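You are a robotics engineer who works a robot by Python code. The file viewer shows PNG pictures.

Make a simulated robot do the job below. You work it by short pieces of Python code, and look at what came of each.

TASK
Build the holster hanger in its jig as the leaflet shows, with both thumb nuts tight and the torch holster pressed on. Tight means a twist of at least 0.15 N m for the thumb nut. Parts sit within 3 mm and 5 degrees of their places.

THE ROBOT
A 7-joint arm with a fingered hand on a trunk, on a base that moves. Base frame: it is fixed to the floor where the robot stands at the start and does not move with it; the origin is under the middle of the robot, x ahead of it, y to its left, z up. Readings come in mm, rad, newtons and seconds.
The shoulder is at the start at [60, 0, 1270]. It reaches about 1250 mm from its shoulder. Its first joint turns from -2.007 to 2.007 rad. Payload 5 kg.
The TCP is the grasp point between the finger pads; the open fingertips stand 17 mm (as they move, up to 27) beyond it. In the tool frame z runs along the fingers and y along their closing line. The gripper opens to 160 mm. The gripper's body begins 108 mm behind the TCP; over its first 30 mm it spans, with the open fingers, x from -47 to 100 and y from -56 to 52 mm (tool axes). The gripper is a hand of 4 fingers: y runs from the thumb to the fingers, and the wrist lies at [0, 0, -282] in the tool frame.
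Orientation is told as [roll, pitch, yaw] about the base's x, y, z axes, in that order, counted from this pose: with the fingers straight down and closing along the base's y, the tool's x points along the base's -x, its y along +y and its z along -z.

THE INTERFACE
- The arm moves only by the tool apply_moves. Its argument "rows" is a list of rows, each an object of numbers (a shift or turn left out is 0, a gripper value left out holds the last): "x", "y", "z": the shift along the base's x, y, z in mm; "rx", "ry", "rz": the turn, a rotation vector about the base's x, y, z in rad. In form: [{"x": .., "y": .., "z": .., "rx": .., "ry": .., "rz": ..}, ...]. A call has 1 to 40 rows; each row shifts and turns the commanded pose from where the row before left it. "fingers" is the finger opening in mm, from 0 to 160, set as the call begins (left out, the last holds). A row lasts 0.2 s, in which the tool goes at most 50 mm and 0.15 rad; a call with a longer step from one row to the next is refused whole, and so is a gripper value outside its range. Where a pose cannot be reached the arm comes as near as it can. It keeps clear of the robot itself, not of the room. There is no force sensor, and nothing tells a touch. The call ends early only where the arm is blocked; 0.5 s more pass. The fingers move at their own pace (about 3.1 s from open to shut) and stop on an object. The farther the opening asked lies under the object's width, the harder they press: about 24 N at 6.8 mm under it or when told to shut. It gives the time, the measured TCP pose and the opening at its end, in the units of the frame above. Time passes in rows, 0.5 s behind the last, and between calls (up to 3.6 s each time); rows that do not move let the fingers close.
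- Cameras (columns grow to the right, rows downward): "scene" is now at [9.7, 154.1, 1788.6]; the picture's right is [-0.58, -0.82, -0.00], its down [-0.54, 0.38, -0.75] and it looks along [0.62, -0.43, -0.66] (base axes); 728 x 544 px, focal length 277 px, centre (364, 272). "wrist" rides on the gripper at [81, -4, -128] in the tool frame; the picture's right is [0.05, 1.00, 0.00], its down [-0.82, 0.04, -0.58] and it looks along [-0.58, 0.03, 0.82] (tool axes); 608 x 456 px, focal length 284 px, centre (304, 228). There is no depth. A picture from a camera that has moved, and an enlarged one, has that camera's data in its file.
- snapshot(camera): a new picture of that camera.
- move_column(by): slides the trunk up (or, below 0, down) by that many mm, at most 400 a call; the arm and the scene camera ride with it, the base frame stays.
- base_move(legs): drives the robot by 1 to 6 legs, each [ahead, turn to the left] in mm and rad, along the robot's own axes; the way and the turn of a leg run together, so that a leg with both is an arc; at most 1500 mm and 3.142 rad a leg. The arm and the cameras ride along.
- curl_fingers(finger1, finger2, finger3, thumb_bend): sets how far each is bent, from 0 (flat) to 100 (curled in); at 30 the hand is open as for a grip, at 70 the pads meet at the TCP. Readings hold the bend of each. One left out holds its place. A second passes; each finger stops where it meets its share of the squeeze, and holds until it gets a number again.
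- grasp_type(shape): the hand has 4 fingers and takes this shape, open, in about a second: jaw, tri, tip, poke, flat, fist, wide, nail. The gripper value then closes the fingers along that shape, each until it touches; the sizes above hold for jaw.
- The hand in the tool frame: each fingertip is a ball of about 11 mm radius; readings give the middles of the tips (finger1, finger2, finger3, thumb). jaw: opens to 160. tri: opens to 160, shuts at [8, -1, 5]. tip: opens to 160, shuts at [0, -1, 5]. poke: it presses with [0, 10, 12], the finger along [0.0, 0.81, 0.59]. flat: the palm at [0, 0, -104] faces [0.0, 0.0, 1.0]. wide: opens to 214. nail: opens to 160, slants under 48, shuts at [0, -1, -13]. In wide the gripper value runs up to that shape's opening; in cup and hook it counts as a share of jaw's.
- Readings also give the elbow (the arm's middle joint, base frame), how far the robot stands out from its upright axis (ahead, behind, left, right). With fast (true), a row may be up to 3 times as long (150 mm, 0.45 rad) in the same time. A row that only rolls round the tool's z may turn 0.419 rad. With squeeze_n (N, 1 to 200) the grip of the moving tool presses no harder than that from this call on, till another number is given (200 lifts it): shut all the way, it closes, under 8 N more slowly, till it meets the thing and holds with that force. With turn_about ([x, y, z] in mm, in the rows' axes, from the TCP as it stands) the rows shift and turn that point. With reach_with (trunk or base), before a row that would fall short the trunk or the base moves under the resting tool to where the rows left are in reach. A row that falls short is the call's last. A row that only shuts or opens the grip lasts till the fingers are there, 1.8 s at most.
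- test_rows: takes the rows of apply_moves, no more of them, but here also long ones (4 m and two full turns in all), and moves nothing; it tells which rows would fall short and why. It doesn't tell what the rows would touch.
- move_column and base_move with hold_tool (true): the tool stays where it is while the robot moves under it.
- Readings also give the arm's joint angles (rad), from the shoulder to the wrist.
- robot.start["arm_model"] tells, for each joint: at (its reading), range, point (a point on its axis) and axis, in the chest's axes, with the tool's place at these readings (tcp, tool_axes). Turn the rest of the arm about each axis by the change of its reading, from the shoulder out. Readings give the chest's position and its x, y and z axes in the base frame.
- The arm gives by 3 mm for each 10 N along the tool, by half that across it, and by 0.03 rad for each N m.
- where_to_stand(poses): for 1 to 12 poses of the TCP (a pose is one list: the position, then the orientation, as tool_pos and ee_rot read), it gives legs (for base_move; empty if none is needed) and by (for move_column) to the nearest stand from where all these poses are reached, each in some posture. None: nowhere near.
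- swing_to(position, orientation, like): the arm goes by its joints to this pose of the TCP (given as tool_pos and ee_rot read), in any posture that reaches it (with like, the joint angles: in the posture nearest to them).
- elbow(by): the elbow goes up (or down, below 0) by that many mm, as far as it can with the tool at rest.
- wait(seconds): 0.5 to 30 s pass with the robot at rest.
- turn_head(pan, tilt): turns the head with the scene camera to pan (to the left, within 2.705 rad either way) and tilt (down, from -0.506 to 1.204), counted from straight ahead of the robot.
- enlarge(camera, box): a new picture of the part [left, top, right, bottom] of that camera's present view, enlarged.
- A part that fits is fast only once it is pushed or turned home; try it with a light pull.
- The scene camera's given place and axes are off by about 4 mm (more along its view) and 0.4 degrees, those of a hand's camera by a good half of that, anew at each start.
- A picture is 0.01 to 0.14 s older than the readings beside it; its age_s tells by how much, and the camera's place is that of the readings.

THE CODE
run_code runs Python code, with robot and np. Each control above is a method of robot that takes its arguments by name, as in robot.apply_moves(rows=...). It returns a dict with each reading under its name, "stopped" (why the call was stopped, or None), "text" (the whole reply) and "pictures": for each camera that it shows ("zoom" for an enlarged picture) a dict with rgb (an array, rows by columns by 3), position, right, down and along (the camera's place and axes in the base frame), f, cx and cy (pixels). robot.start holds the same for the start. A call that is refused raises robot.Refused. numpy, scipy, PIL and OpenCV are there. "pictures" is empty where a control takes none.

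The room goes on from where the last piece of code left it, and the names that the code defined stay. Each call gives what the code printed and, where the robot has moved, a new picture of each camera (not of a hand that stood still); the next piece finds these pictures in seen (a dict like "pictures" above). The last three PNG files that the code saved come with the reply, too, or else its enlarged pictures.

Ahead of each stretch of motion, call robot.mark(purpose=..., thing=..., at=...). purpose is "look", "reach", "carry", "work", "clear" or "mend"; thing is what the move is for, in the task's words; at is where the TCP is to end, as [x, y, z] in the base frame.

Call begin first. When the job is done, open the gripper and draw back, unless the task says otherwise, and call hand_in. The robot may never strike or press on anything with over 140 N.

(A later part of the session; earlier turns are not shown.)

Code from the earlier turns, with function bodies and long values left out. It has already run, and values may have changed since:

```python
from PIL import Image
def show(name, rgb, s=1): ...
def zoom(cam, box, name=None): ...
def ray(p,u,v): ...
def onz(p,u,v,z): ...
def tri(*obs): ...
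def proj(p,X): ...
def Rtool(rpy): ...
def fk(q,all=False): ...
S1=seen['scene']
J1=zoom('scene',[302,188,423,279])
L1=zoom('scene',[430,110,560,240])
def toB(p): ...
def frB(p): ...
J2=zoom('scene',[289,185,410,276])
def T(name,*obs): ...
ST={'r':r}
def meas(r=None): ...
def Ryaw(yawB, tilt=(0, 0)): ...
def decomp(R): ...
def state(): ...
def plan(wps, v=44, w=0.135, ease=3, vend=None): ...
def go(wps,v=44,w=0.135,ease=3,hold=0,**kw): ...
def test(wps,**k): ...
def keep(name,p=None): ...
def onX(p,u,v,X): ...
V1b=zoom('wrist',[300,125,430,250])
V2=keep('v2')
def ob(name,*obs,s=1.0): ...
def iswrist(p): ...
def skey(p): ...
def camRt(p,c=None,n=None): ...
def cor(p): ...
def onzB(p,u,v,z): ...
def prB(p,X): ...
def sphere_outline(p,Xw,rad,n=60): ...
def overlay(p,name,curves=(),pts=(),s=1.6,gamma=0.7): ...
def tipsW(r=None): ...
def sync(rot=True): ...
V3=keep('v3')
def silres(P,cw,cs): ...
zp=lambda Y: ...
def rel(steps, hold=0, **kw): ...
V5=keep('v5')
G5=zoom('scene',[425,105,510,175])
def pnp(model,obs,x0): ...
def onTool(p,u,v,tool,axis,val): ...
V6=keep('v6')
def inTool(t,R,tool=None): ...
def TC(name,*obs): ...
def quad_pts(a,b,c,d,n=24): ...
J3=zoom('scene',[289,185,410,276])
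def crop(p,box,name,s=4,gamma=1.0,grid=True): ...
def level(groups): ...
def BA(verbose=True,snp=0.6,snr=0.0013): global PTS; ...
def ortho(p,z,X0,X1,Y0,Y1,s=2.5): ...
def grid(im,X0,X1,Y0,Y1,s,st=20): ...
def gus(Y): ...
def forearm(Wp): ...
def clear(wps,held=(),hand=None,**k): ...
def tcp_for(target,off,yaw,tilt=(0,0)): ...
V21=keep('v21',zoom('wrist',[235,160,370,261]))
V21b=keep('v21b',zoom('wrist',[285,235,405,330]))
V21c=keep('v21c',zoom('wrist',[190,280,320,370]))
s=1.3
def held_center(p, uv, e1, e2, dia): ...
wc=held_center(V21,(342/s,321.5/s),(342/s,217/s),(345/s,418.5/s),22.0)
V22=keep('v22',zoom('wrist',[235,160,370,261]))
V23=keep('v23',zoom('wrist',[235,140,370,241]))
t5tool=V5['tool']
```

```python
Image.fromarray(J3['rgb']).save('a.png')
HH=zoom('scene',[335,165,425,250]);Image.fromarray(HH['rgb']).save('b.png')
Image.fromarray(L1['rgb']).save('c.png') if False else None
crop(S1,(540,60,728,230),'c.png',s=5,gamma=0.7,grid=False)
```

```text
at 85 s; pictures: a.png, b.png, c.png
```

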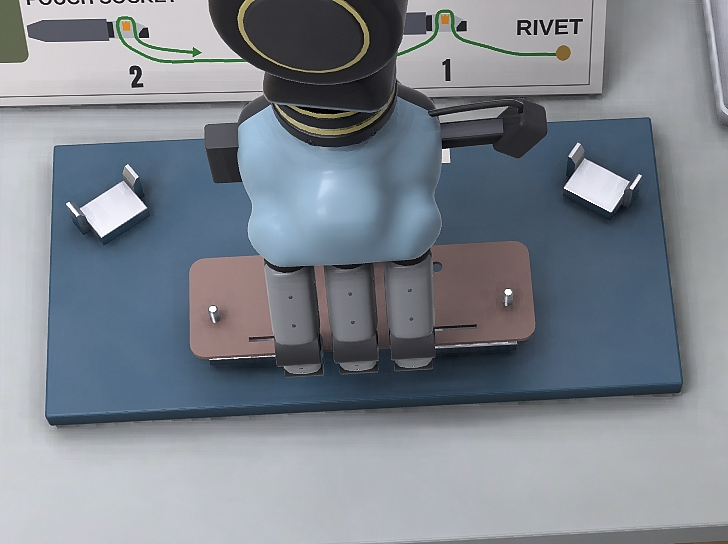

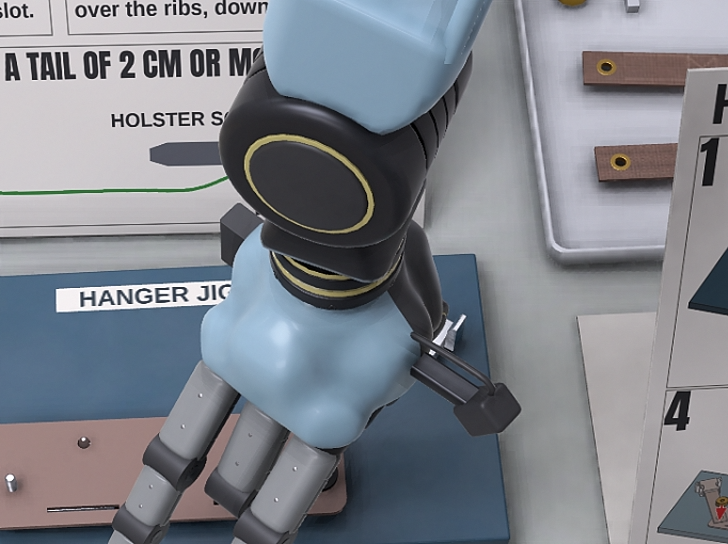

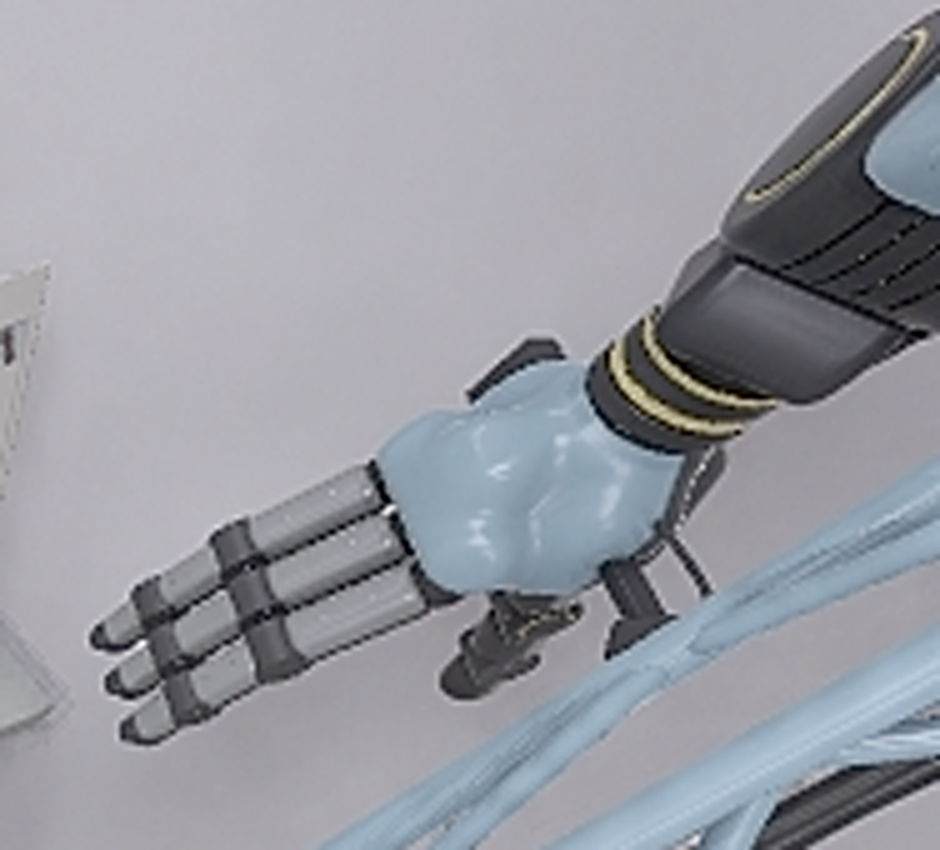

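```python
BODY=[((81,-4,-128),22),((0,0,-190),40),((0,0,-240),48),((0,0,-282),58)]+[((-59,y,z),6) for y in(-6,6) for z in(-140,-160)]+[((x,y,z),22) for x in(-27,27) for y in(-33,33) for z in(-120,-145)]
THUMB=[((0,-30,-12),14),((0,-52,-20),16),((0,-64,-58),19),((0,-45,-100),20)]
NAIL=BODY+THUMB+[((x,y,z),r_) for x in(-30,30) for y,z,r_ in((124,-14,12),(100,2,12),(108,-35,14),(80,-68,15),(45,-100,16))]+[((0,y,z),r_) for y,z,r_ in((27,-10,12),(48,-20,14),(62,-57,15),(45,-100,16))]
robot.mark(purpose='reach',thing='washer',at=list(frB([890,-389,854])))
sync()
wp=[(560,-165,1015,40),(690,-290,1060,33),(820,-380,985,27,2,-3),(880,-392,885,25,3.2,-5.1)]
clear(wp,hand=NAIL);clear(wp+[(890,-388.6,853,25,3.2,-5.1)],hand=NAIL)
r=go(wp)
V24=keep('v24');V24a=keep('v24a',zoom('wrist',[235,150,370,251]));overlay(V24a,'a.png',s=1.3,gamma=0.6)
G24=zoom('scene',[385,90,485,190]);Image.fromarray(G24['rgb']).save('b.png')
```

```text
17 rows {'hanger leaflet': (36, [605.0, -208.0, 1040.0, 37.0], (81, -4, -128)), 'strap leaflet': (39, [785.0, -363.0, 1015.0, 28.0], (-30, 124, -14)), 'back wall': (18, [880.0, -392.0, 885.0, 25.0], (-27, -33, -120)), 'side wall': (300, [877.0, -392.0, 891.0, 25.0], (0, -64, -58))}
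18 rows {'hanger leaflet': (37, [617.0, -220.0, 1044.0, 37.0], (81, -4, -128)), 'strap leaflet': (38, [796.0, -369.0, 1006.0, 28.0], (-30, 124, -14)), 'back wall': (8, [890.0, -389.0, 853.0, 25.0], (-27, -33, -120)), 'side wall': (300, [877.0, -392.0, 892.0, 25.0], (0, -64, -58))}
meas [ 880.26 -393.55  884.1 ] yaw 24.73 tilt [ 3.14 -5.05] | cmd [ 880. -392.  885.] 25.00 [ 3.2 -5.1] | grip 27.3 stop None t 89.0
 q [0.408, 1.105, 0.454, 1.365, -0.513, 0.709, -1.876] tips [[30.1, 124.3, -14.8], [-0.2, 24.0, -10.2], [-30.6, 125.0, -15.4], [0.5, -27.1, -13.9]] bend [2.0, 68.0, 1.0, 53.0] chest z 1270.8
at 89 s; pictures: scene, wrist, a.png, b.png
```

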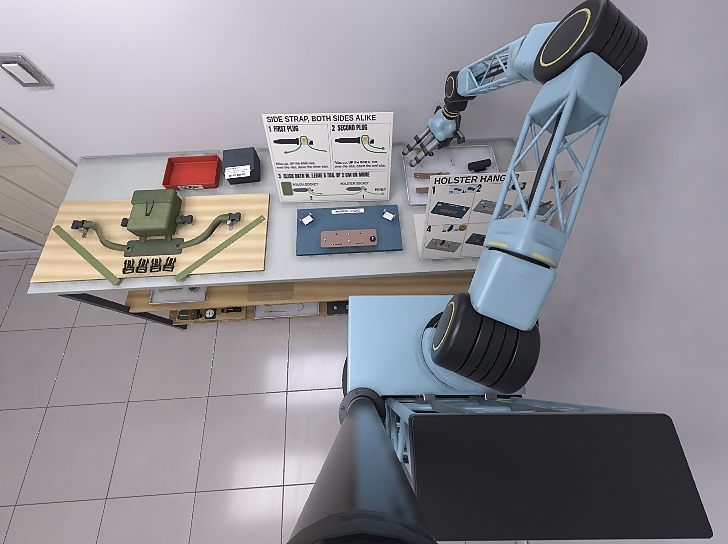

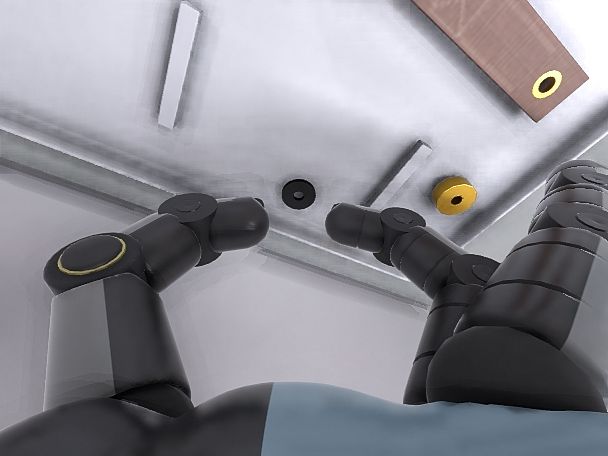

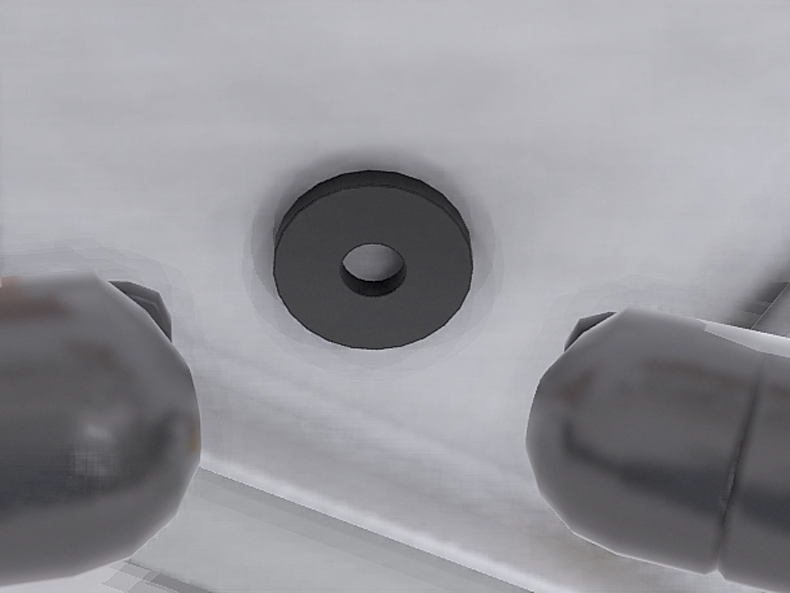

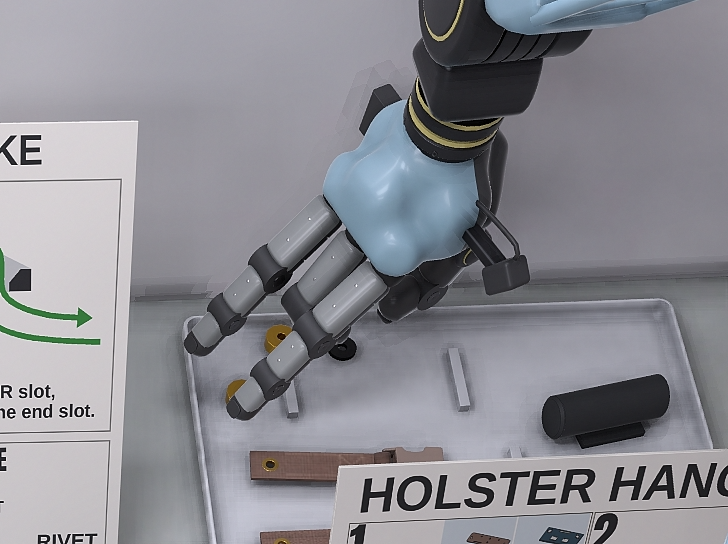

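```python
s=1.3
for z in (854,855): print(onzB(V24a,373/s,269.5/s,z),np.linalg.norm(onzB(V24a,273/s,267/s,z)-onzB(V24a,472.5/s,267/s,z)))
V24b=keep('v24b',zoom('wrist',[410,150,511,226]));V24c=keep('v24c',zoom('wrist',[480,35,608,131]))
w1=onzB(V24a,373/s,269.5/s,854.5)
tg=tcp_for([w1[0],w1[1],852.9],[-0.5,-1.2,0],25,(3.2,-5.1));print(tg)
sync()
r=go([(tg[0]-1.5,tg[1]-0.7,868,25,3.2,-5.1),(tg[0],tg[1],tg[2],25,3.2,-5.1)],v=12,ease=2)
V25=keep('v25',zoom('wrist',[235,160,370,261]))
r=rel([],hold=5,fingers=0,squeeze_n=5)
V26=keep('v26',zoom('wrist',[235,160,370,261]));G26=zoom('scene',[385,100,485,190])
overlay(V25,'a.png',s=1.3,gamma=0.5);overlay(V26,'b.png',s=1.3,gamma=0.5);Image.fromarray(G26['rgb']).save('c.png')
```

```text
[ 889.31 -388.37  854.  ] 21.880709478983015
[ 888.69 -388.69  855.  ] 21.73581883231302
[ 888.04 -387.65  852.86]
meas [ 887.56 -387.43  857.5 ] yaw 25.11 tilt [ 2.78 -5.4 ] | cmd [ 888.04 -387.65  852.86] 25.00 [ 3.2 -5.1] | grip 26.9 stop None t 90.2
 q [0.384, 1.152, 0.436, 1.33, -0.529, 0.684, -1.869] tips [[30.1, 124.3, -14.8], [-0.2, 24.0, -10.2], [-30.6, 125.0, -15.4], [-0.1, -25.8, -14.3]] bend [2.0, 68.0, 1.0, 53.0] chest z 1269.6
meas [ 888.13 -383.52  857.2 ] yaw 25.23 tilt [ 3.86 -4.83] | cmd [ 888.04 -387.65  852.86] 25.00 [ 3.2 -5.1] | grip 0.0 stop None t 92.6
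 q [0.394, 1.162, 0.454, 1.318, -0.515, 0.703, -1.89] tips [[30.1, 115.3, -6.9], [-0.9, 7.0, -13.1], [-29.4, 120.9, -12.8], [-0.6, -13.0, -15.4]] bend [10.0, 76.0, 5.0, 86.0] chest z 1269.5
at 93 s; pictures: scene, wrist, a.png, b.png, c.png
```

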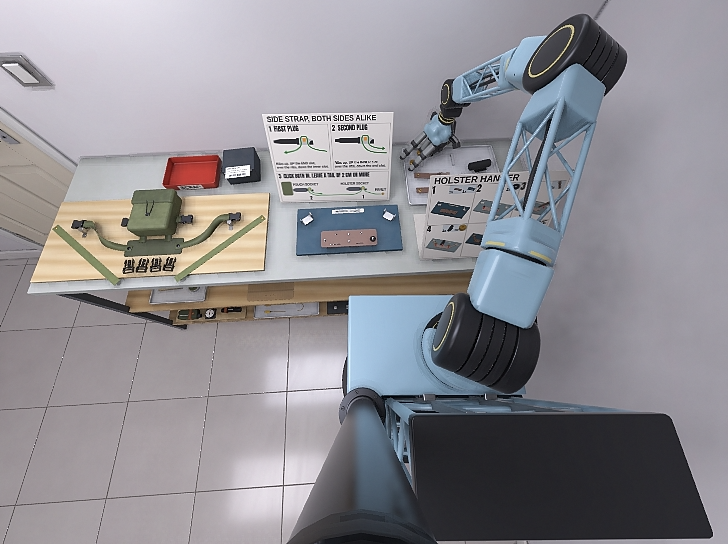

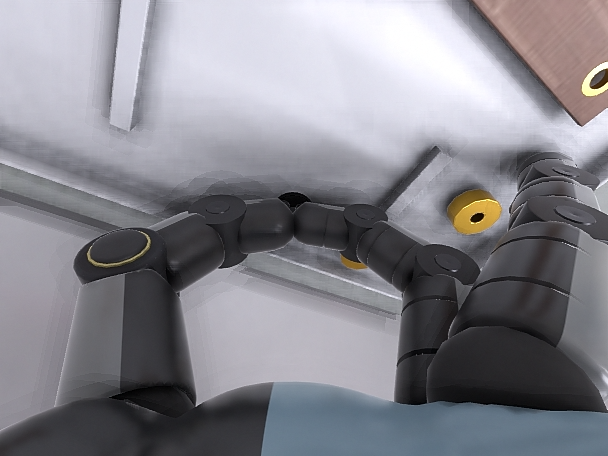

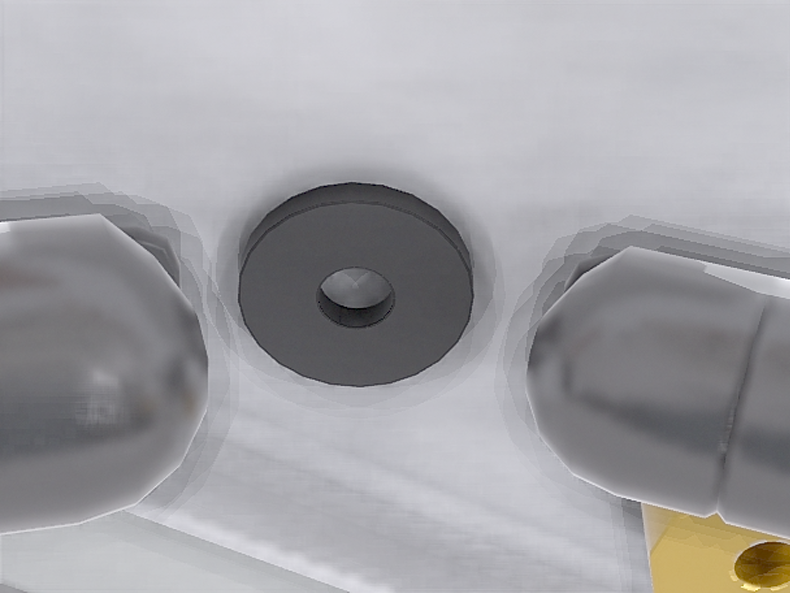

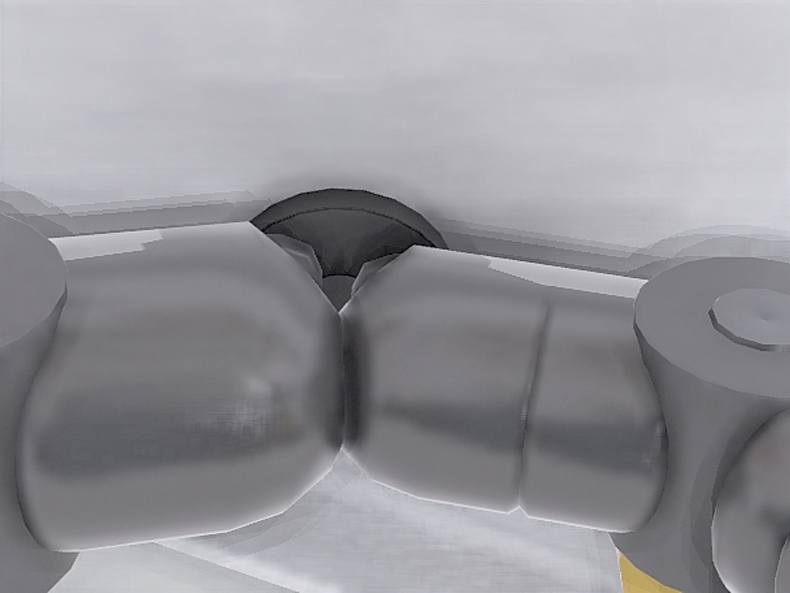

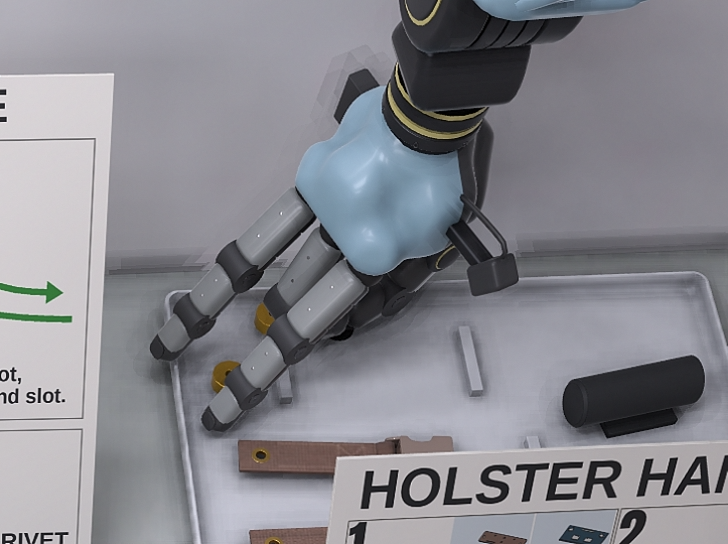

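```python
robot.mark(purpose='mend',thing='washer (pinch anew, thumb clear of the rim)',at=list(frB([888,-388,854])))
def tiltfor(yaw,pitch,roll=0):
    a=np.radians(yaw);xd=np.array([-np.cos(a),-np.sin(a),0]);yd=np.array([-np.sin(a),np.cos(a),0])
    return (np.cross([0,0,1.],xd)*pitch+np.cross(yd,[0,0,1.])*roll)[:2]
tl=tiltfor(17.5,5.5,0.4);print(tl)
r=rel([(0,0,5),(0,0,5)])
r=go([(887.6,-387.8,864,17.5,tl[0],tl[1])],w=0.04,ease=1,fingers=25)
V27=keep('v27',zoom('wrist',[235,160,370,261]));overlay(V27,'a.png',s=1.3,gamma=0.5)
```

```text
[ 2.04 -5.13]
meas [ 887.98 -385.53  865.4 ] yaw 25.22 tilt [ 3.7  -5.04] | cmd [ 888.04 -387.65  862.86] 25.00 [ 3.2 -5.1] | grip 0.0 stop None t 93.5
 q [0.394, 1.145, 0.452, 1.328, -0.515, 0.707, -1.885] tips [[29.5, 102.4, 0.9], [-0.9, 7.0, -13.1], [-30.1, 109.7, -3.1], [-0.6, -13.0, -15.4]] bend [21.0, 76.0, 14.0, 87.0] chest z 1269.5
meas [ 887.22 -385.52  865.2 ] yaw 17.61 tilt [ 2.01 -5.19] | cmd [ 887.6 -387.8  864. ] 17.50 [ 2.04 -5.13] | grip 23.2 stop None t 94.9
 q [0.36, 1.127, 0.401, 1.34, -0.492, 0.682, -1.749] tips [[30.4, 124.7, -14.3], [-0.5, 23.6, -10.9], [-29.3, 124.7, -15.1], [0.1, -24.5, -13.6]] bend [1.0, 69.0, 1.0, 54.0] chest z 1269.5
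at 95 s; pictures: scene, wrist, a.png
```

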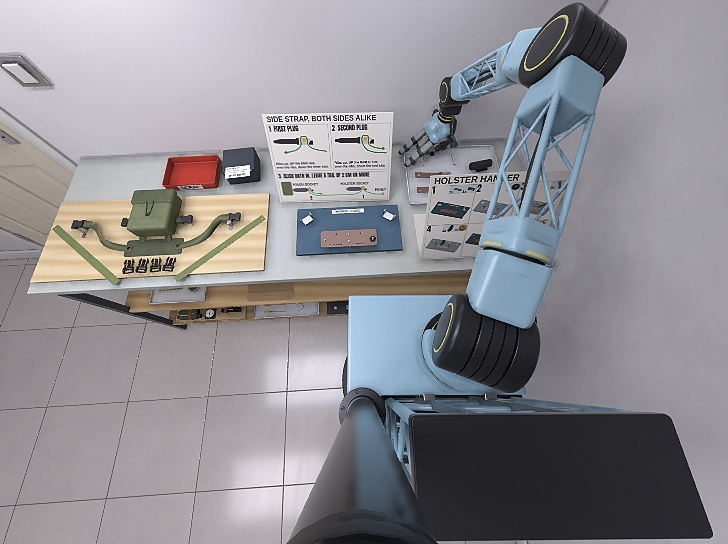

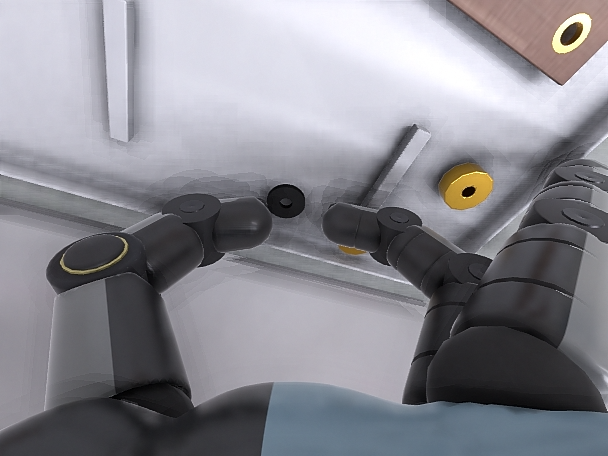

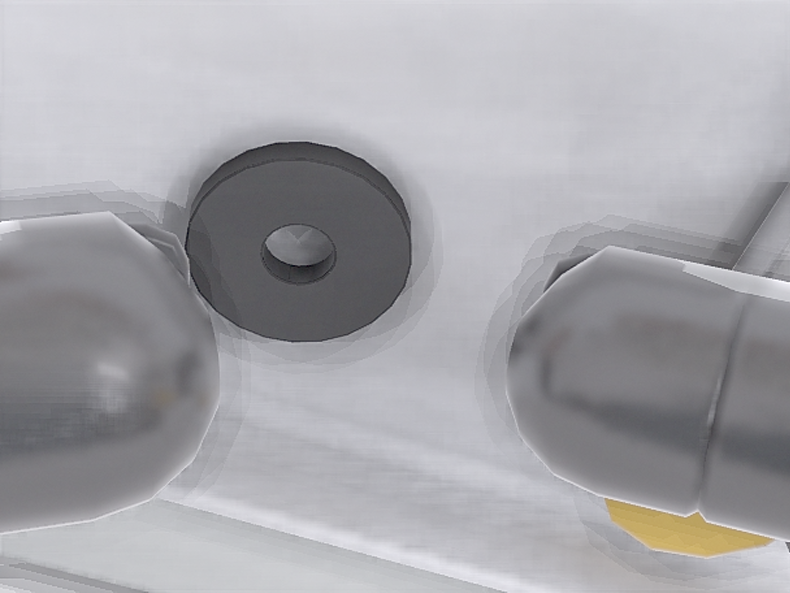

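```python
s=1.3
w1=onzB(V27,299/s,253.5/s,854.5);print(w1,np.linalg.norm(onzB(V27,186/s,250/s,854.5)-onzB(V27,411.5/s,250/s,854.5)),'nut2',onzB(keep('v27f'),469,191.5,863))
tg=tcp_for([w1[0],w1[1],852.7],[-1,-0.5,0],17.5,tl);print(tg)
sync()
r=go([(tg[0],tg[1]+0.5,860,17.5,tl[0],tl[1]),(tg[0],tg[1],tg[2],17.5,tl[0],tl[1])],v=6,ease=1)
V28=keep('v28',zoom('wrist',[235,160,370,261]));overlay(V28,'a.png',s=1.3,gamma=0.5)
```

```text
[ 891.44 -392.8   854.5 ] 21.951626071785647 nut2 [ 845.67 -307.3   863.  ]
[ 890.34 -392.62  852.61]
meas [ 890.14 -394.54  854.  ] yaw 17.52 tilt [ 2.49 -5.04] | cmd [ 890.34 -392.62  852.61] 17.50 [ 2.04 -5.13] | grip 23.3 stop None t 95.9
 q [0.37, 1.155, 0.407, 1.312, -0.49, 0.689, -1.768] tips [[30.4, 124.7, -14.3], [-0.5, 23.6, -10.9], [-30.1, 126.7, -15.7], [0.1, -24.5, -13.6]] bend [0.0, 69.0, 0.0, 54.0] chest z 1269.5
at 96 s; pictures: scene, wrist, a.png
```

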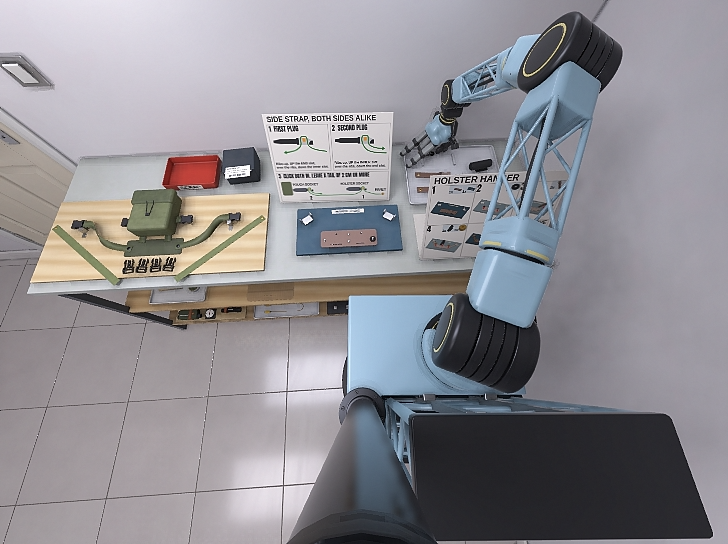

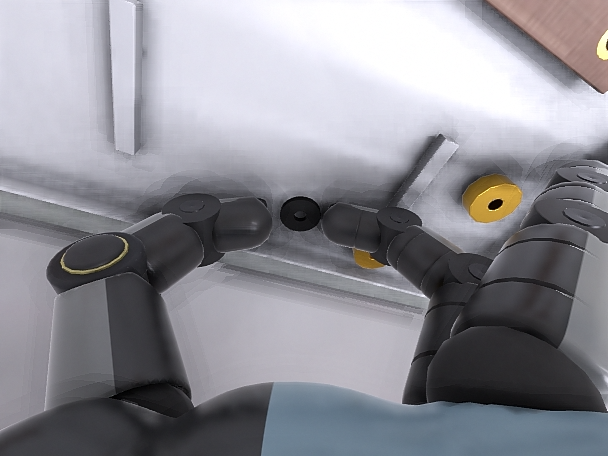

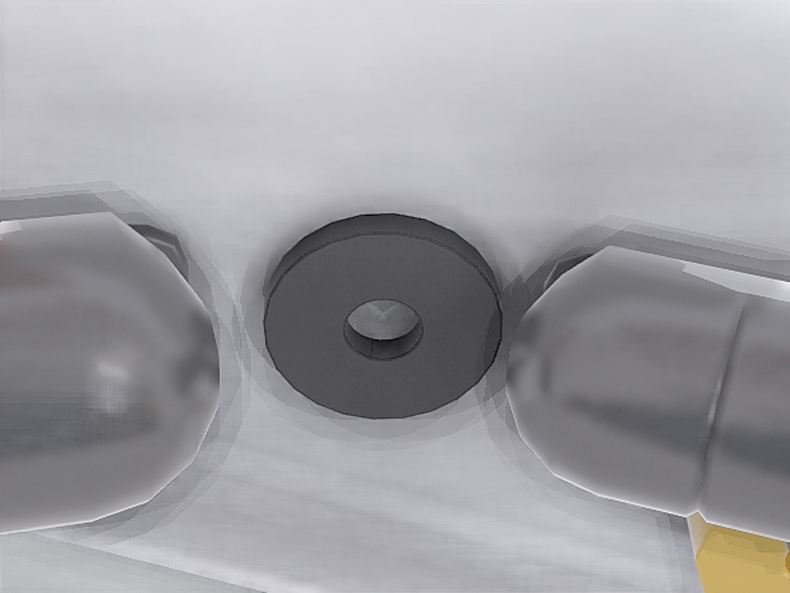

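```python
r=rel([(1.1,0.4,-0.8)],hold=5,fingers=0,squeeze_n=5)
V29=keep('v29',zoom('wrist',[235,160,370,261]));overlay(V29,'a.png',s=1.3,gamma=0.5)
```

```text
meas [ 890.32 -391.    855.9 ] yaw 17.93 tilt [ 3.94 -4.75] | cmd [ 891.44 -392.22  851.81] 17.50 [ 2.04 -5.13] | grip 11.8 stop None t 97.7
 q [0.384, 1.164, 0.429, 1.3, -0.478, 0.707, -1.792] tips [[30.7, 120.2, -10.6], [0.0, 14.9, -11.8], [-29.9, 118.0, -9.6], [-0.2, -20.9, -14.1]] bend [6.0, 73.0, 6.0, 57.0] chest z 1270.7
at 98 s; pictures: scene, wrist, a.png
```

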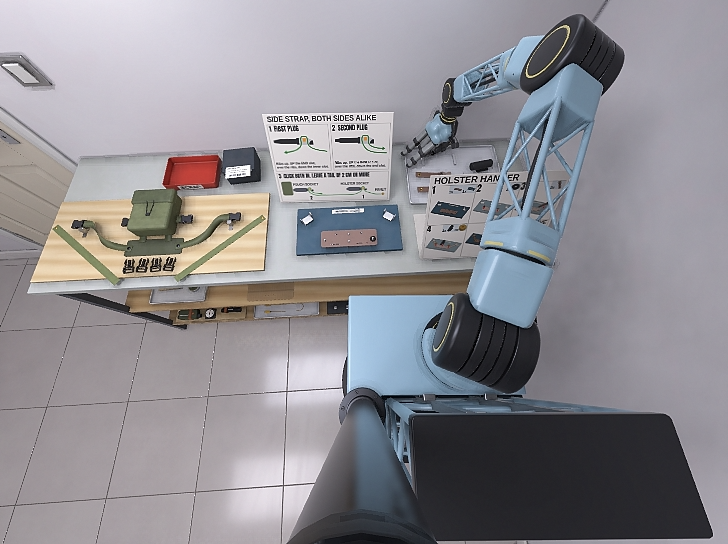

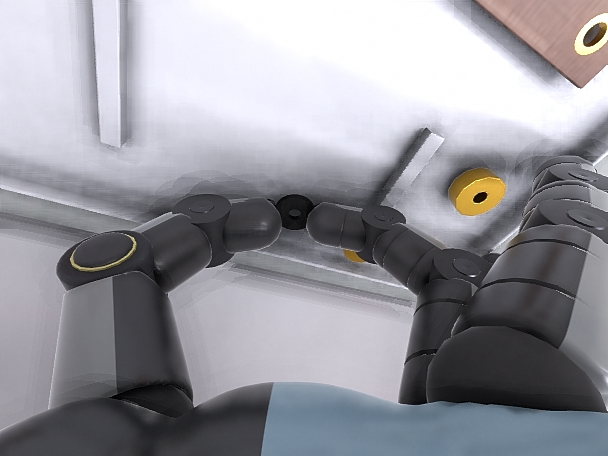

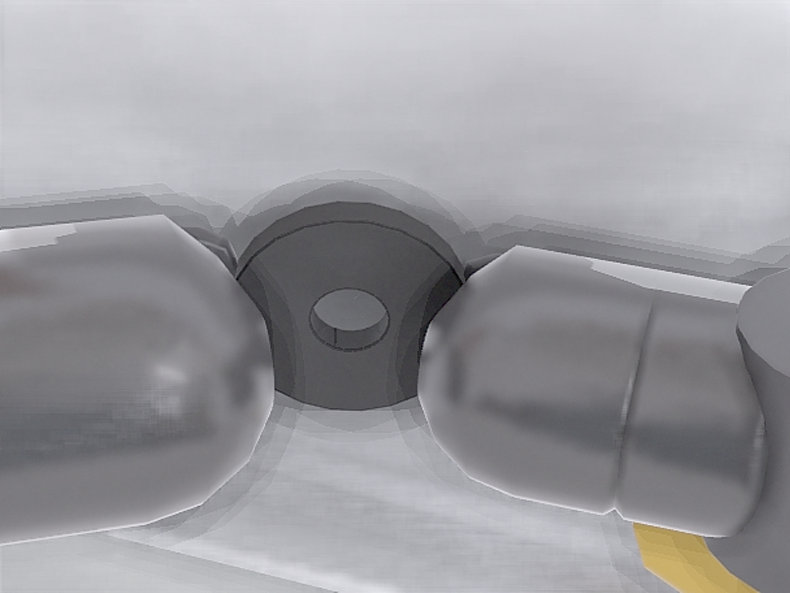

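```python
robot.mark(purpose='carry',thing='washer',at=list(frB([494,57,880])))
r=rel([(0,0,8),(0,0,8),(-1,0,8),(-3,0,10),(-6,1,12)])
V30=keep('v30',zoom('wrist',[235,160,370,261]));overlay(V30,'a.png',s=1.3,gamma=0.5)
V30f=keep('v30f');V30n=keep('v30n',zoom('wrist',[400,130,560,250]))
```

```text
meas [ 881.04 -392.81  897.2 ] yaw 17.55 tilt [ 2.11 -5.34] | cmd [ 881.44 -391.22  897.81] 17.50 [ 2.04 -5.13] | grip 11.8 stop None t 99.2
 q [0.38, 1.075, 0.415, 1.375, -0.483, 0.703, -1.758] tips [[30.2, 101.4, 1.7], [0.0, 14.9, -11.8], [-29.9, 105.9, 0.2], [-0.2, -20.9, -14.1]] bend [22.0, 73.0, 16.0, 57.0] chest z 1268.4
at 99 s; pictures: scene, wrist, a.png
```

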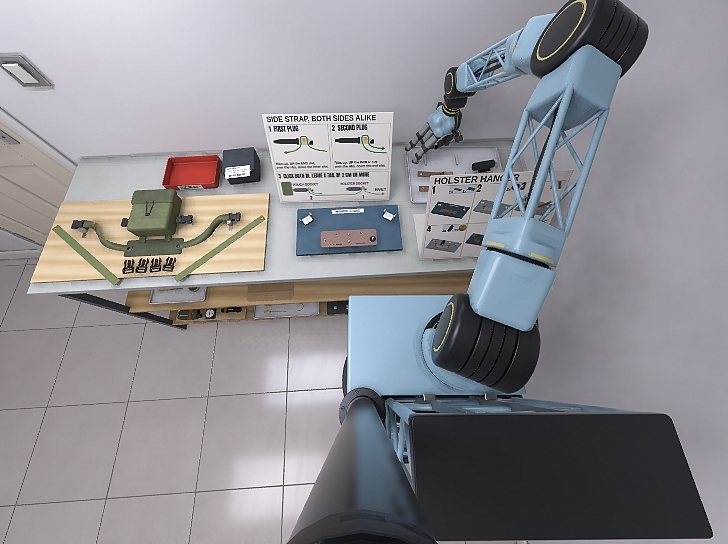

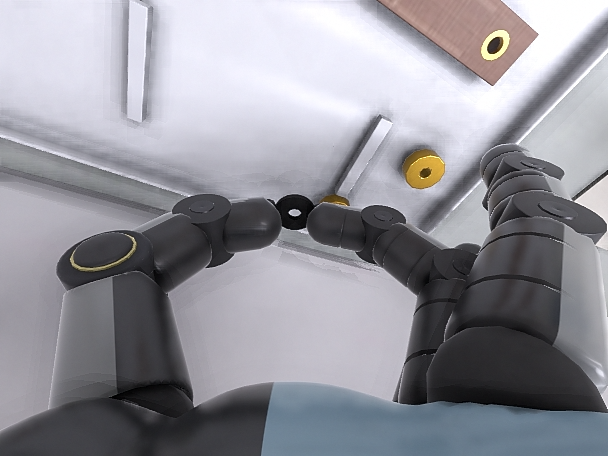

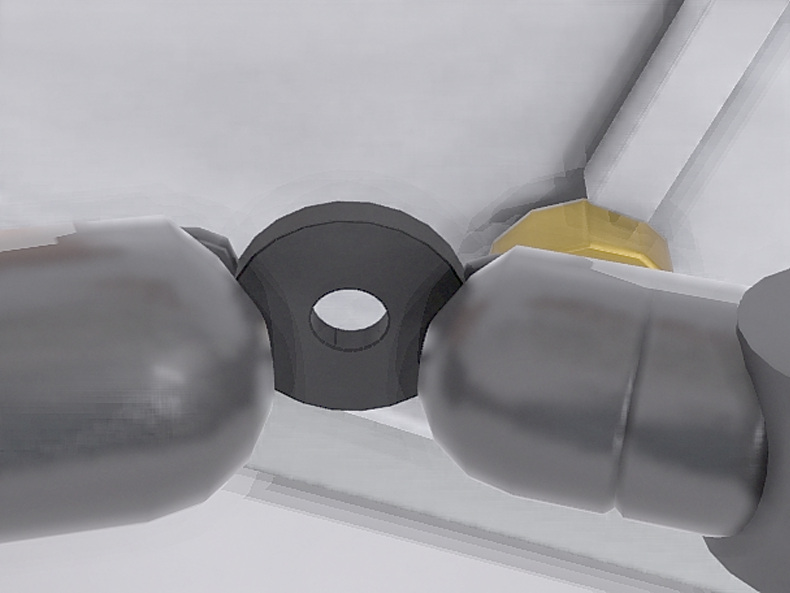

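```python
s=1.3
wt=onTool(V30,349.5/s,319.5/s,meas(),2,0.2);print(wt)
hov=tcp_for([494.4,56.7,898],wt,17.5,tl);print(hov)
sync()
wp=[(815,-385,985,20,*tl),(690,-285,1060,24,*tl),(560,-90,1030,22,*tl),(hov[0]+5,hov[1]-8,935,17.5,*tl),(hov[0],hov[1],hov[2],17.5,*tl)]
clear(wp,hand=NAIL)
```

```text
[-1.01 -2.29  0.2 ]
[492.73  58.57 898.12]
20 rows {'hanger leaflet': (41, [650.0, -236.0, 1057.0, 24.0], (81, -4, -128)), 'strap leaflet': (38, [774.0, -365.0, 1019.0, 22.0], (-30, 124, -14)), 'back wall': (16, [881.0, -393.0, 897.0, 18.0], (-59, -6, -140)), 'side wall': (297, [881.0, -393.0, 897.0, 18.0], (0, -64, -58))}
at 99 s; pictures: none, as the robot has not moved
```

```python
r=go(wp,ease=3)
V31=keep('v31',zoom('wrist',[235,160,370,261]));overlay(V31,'a.png',s=1.3,gamma=0.7)
V31f=keep('v31f');V31b=keep('v31b',zoom('wrist',[90,90,300,248]));Image.fromarray(V31b['rgb']).save('b.png')
T3=zoom('scene',[392,125,513,216]);Image.fromarray(T3['rgb']).save('c.png')
```

```text
meas [491.56  59.33 899.4 ] yaw 17.55 tilt [ 2.03 -4.89] | cmd [492.73  58.57 898.12] 17.50 [ 2.04 -5.13] | grip 11.5 stop None t 103.7
 q [-0.639, 0.71, 0.091, 2.225, -0.614, 0.143, -0.625] tips [[30.2, 101.4, 1.7], [0.0, 14.9, -11.8], [-30.2, 105.5, -0.2], [-0.2, -20.9, -14.1]] bend [22.0, 73.0, 16.0, 57.0] chest z 1268.6
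at 104 s; pictures: scene, wrist, a.png, b.png, c.png
```

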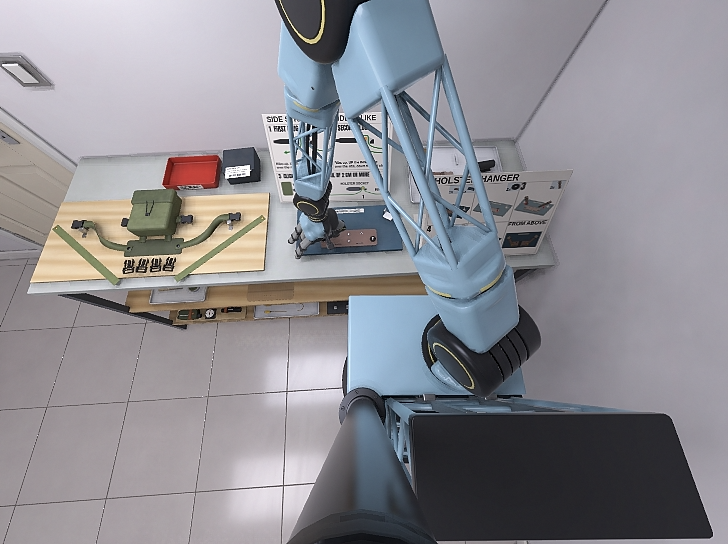

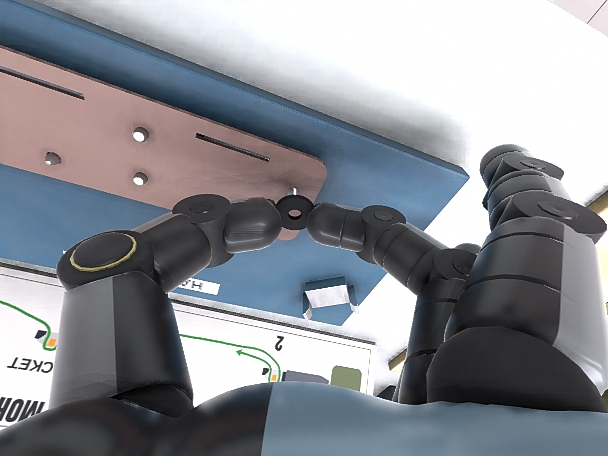

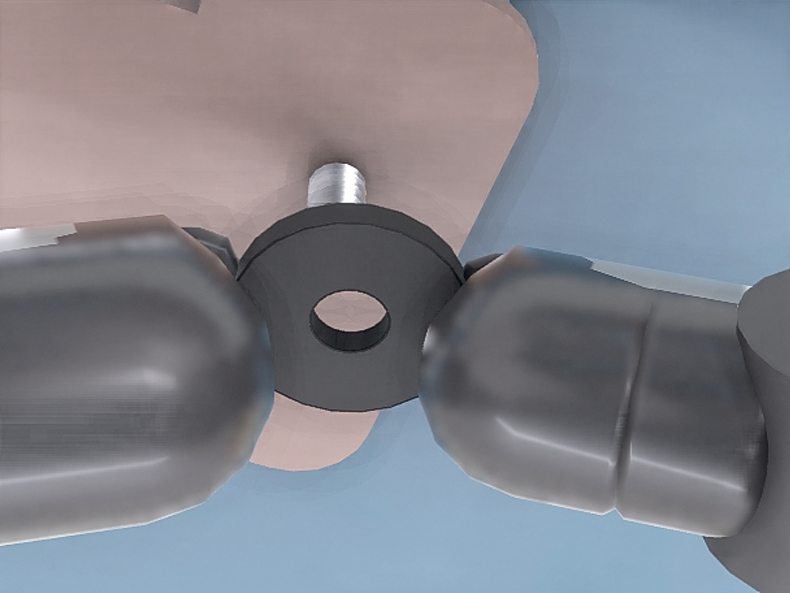

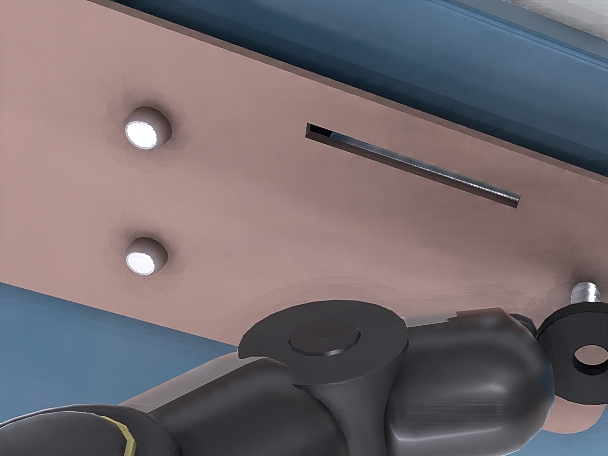

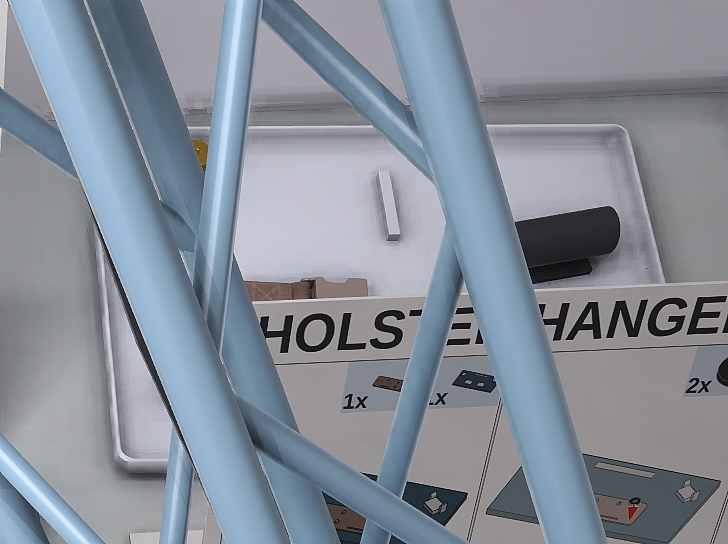

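```python
ob('snapNear',(V31b,141,135));ob('snapFar',(V31b,140,263));ob('slotL i',(V31b,306.5,130.5),s=1.5);ob('jig fl',(V31f,469.5,176.5),s=1.0)
BA(['stud','snap','slot','tip'])
s=1.3
a_,b_=onzB(V31,309/s,186/s,875),onzB(V31,366.5/s,187/s,875);c_=onzB(V31,338.5/s,163/s,875)
dirv=(c_-toB(cor(V31)['position']))*[1,1,0];dirv/=np.linalg.norm(dirv);print('stud foot',(a_+b_)/2,np.linalg.norm(a_-b_),c_+3*dirv)
wc=held_center(V31,(349.5/s,320.5/s),(348/s,223/s),(352/s,411/s),22.0);print('washer',wc)
pT,RT=meas();print('by tool depth',toB(pT+RT@onTool(V31,349.5/s,320.5/s,meas(),2,0.2)))
```

```text
wrist [ 2.27 -0.07 -1.09] [-0.17  0.2   0.29] +- [0.52 0.54 0.86] [0.1  0.12 0.09]
scene [-1.15 -1.24  0.33] [0.1  0.39 0.1 ]
rms 0.4613514067520785
slotL i [479.3   -1.95 875.75] sd [0.48 0.55 1.16] maxres 0.3
slotR i [479.38 -54.48 875.74] sd [0.47 0.52 1.2 ] maxres 0.2
slotR o [479.09 -94.36 875.74] sd [0.46 0.49 1.18] maxres 0.4
snapFar [516.33 -28.57 879.35] sd [0.44 0.52 1.07] maxres 0.3
snapNear [488.43 -28.39 879.28] sd [0.44 0.51 1.07] maxres 0.6
studL [494.6   56.72 887.68] sd [0.57 0.81 1.35] maxres 0.3
studR [ 494.16 -113.63  887.67] sd [0.46 0.49 1.36] maxres 0.2
tipL [520.67  16.73 879.11] sd [0.48 0.61 1.09] maxres 0.6
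tipR [520.45 -73.63 879.06] sd [0.42 0.45 1.08] maxres 0.8
stud foot [495.67  57.04 875.  ] 5.959620465737639 [495.8   57.07 875.  ]
washer [494.12  58.13 898.92]
by tool depth [493.81  58.02 899.34]
at 104 s; pictures: none, as the robot has not moved
```

```python
r=rel([(0.7,-0.9,-3),(0.3,-0.35,-3),(0,0,-3),(0,0,-4),(0,0,-4),(0,0,-2.7)])
V32=keep('v32',zoom('wrist',[235,160,370,261]));overlay(V32,'a.png',s=1.3,gamma=0.7)
```

```text
meas [494.63  58.81 878.6 ] yaw 17.67 tilt [ 1.98 -4.9 ] | cmd [493.73  57.32 878.42] 17.50 [ 2.04 -5.13] | grip 11.5 stop None t 105.2
 q [-0.665, 0.752, 0.058, 2.213, -0.621, 0.106, -0.616] tips [[30.2, 101.4, 1.7], [0.0, 14.9, -11.8], [-30.2, 105.5, -0.2], [-0.2, -20.9, -14.1]] bend [22.0, 73.0, 16.0, 57.0] chest z 1268.6
at 105 s; pictures: scene, wrist, a.png
```

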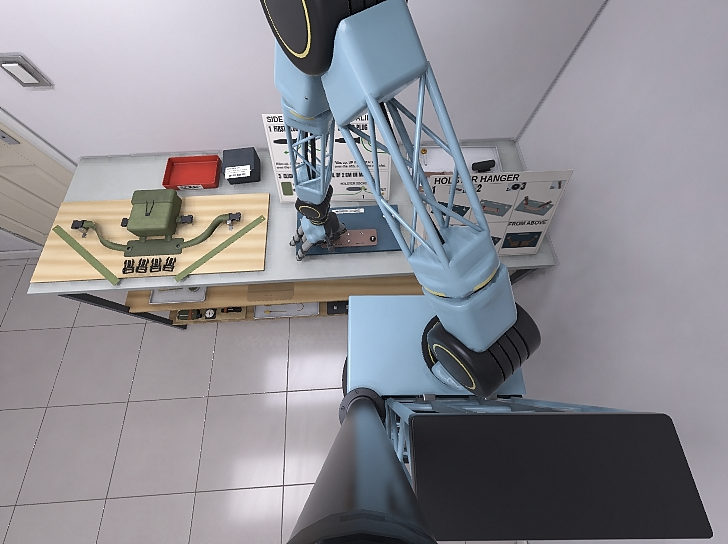

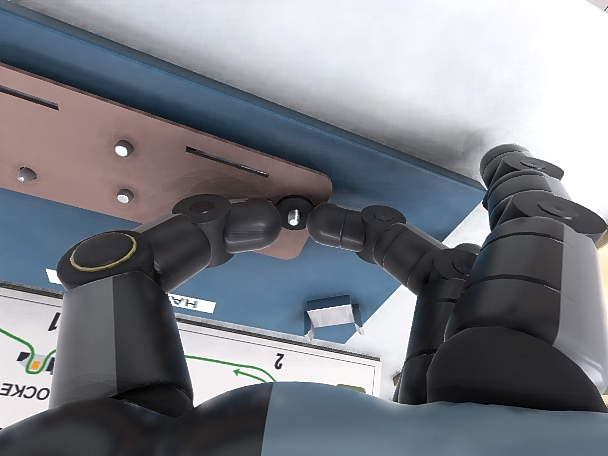

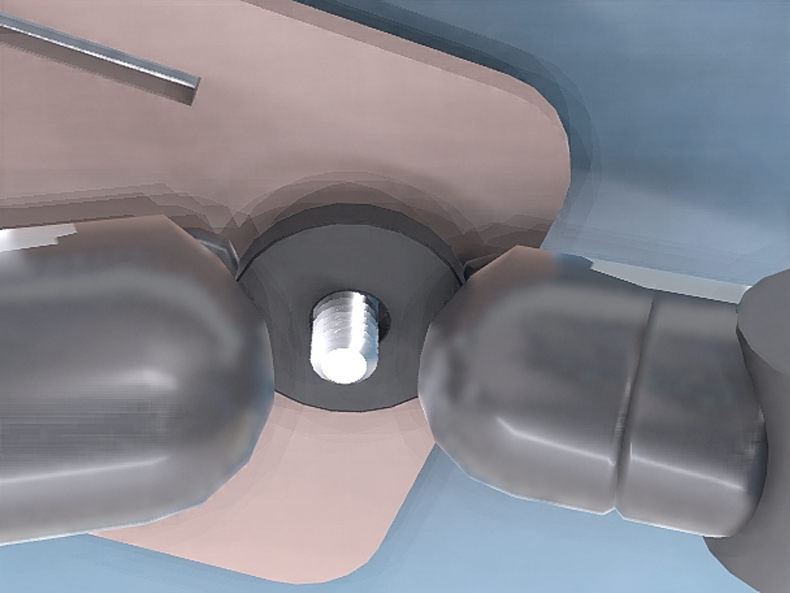

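```python
robot.mark(purpose='clear',thing='washer',at=list(frB([530,0,1000])))
r=rel([(0,0,0),(0,0,0.5),(0,0,3),(0,0,10)],fingers=27)
sync()
r=go([(498,50,925,14,1,-3),(545,-30,1020,-5)],ease=2)
V33=keep('v33');J6=zoom('scene',[289,185,410,276]);Image.fromarray(J6['rgb']).save('a.png')
robot.mark(purpose='reach',thing='strap',at=list(frB([703,-368,876])))
r=robot.grasp_type(shape='jaw');ST['r']=r
JAW=BODY+[((x,y,z),r_) for x in(-30,0,30) for y,z,r_ in((25,8,13),(45,-13,14),(58,-55,15),(45,-100,16))]+[((0,-27,6),15),((0,-42,-17),16),((0,-60,-58),19),((0,-45,-100),20)]
wp=[(660,-200,1070,-35),(705,-330,1030,-68),(703,-368,905,-91)]
clear(wp,hand=JAW)
```

```text
meas [493.03  58.44 891.9 ] yaw 17.55 tilt [ 2.04 -4.94] | cmd [493.73  57.32 891.92] 17.50 [ 2.04 -5.13] | grip 27.6 stop None t 107.4
 q [-0.646, 0.723, 0.079, 2.224, -0.62, 0.129, -0.621] tips [[29.8, 125.1, -15.0], [-0.7, 24.0, -12.6], [-30.0, 125.0, -15.0], [0.1, -26.4, -13.6]] bend [1.0, 69.0, 1.0, 53.0] chest z 1268.6
meas [ 545.56  -31.92 1020.  ] yaw -4.81 tilt [-0.11  0.07] | cmd [ 545.  -30. 1020.] -5.00 [ 0. -0.] | grip 27.6 stop None t 109.0
 q [-0.227, 0.503, 0.325, 2.187, -0.33, 0.497, -0.74] tips [[29.8, 125.1, -15.0], [-0.7, 24.0, -12.6], [-30.0, 125.0, -15.0], [0.1, -26.4, -13.6]] bend [1.0, 69.0, 1.0, 53.0] chest z 1271.0
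15 rows {'hanger leaflet': (53, [666.0, -214.0, 1069.0, -38.0], (0, -60, -58)), 'strap leaflet': (64, [674.0, -231.0, 1068.0, -42.0], (-30, 45, -13)), 'back wall': (163, [705.0, -337.0, 1021.0, -71.0], (-30, 58, -55)), 'side wall': (339, [703.0, -368.0, 905.0, -91.0], (-59, 6, -140))}
at 110 s; pictures: scene, wrist, a.png
```

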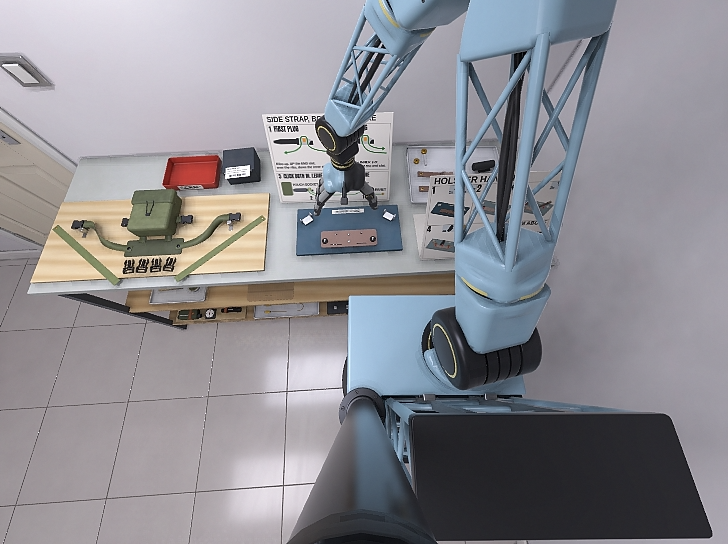

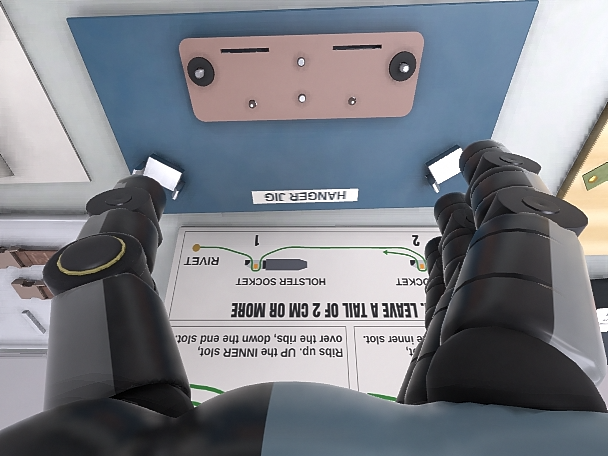

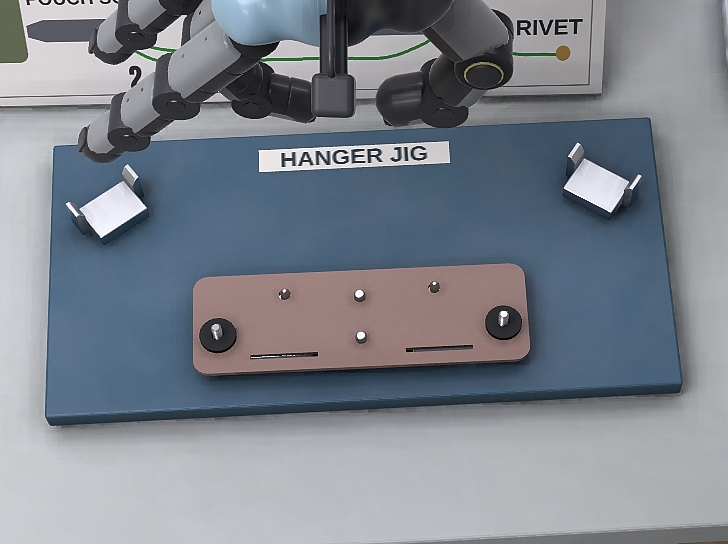

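```python
V34a=keep('v34a',zoom('wrist',[170,25,320,137]));V34b=keep('v34b',zoom('wrist',[285,20,435,132]))
Image.fromarray(V34a['rgb']).save('a.png');Image.fromarray(V34b['rgb']).save('b.png')
sync()
r=go(wp,fingers=24)
V35=keep('v35');V35a=keep('v35a',zoom('wrist',[190,30,420,330]));Image.fromarray(V35a['rgb']).save('c.png')
```

```text
meas [ 703.03 -366.67  905.2 ] yaw -91.04 tilt [ 0.28 -0.12] | cmd [ 703. -368.  905.] -91.00 [0. 0.] | grip 25.2 stop None t 113.4
 q [0.099, 0.815, -0.028, 1.869, 0.052, 0.456, -0.206] tips [[30.1, 21.9, 7.7], [-0.5, 21.4, 6.2], [-30.1, 21.7, 6.3], [0.0, -24.8, 3.5]] bend [64.0, 64.0, 64.0, 63.0] chest z 1271.0
at 113 s; pictures: scene, wrist, a.png, b.png, c.png
```

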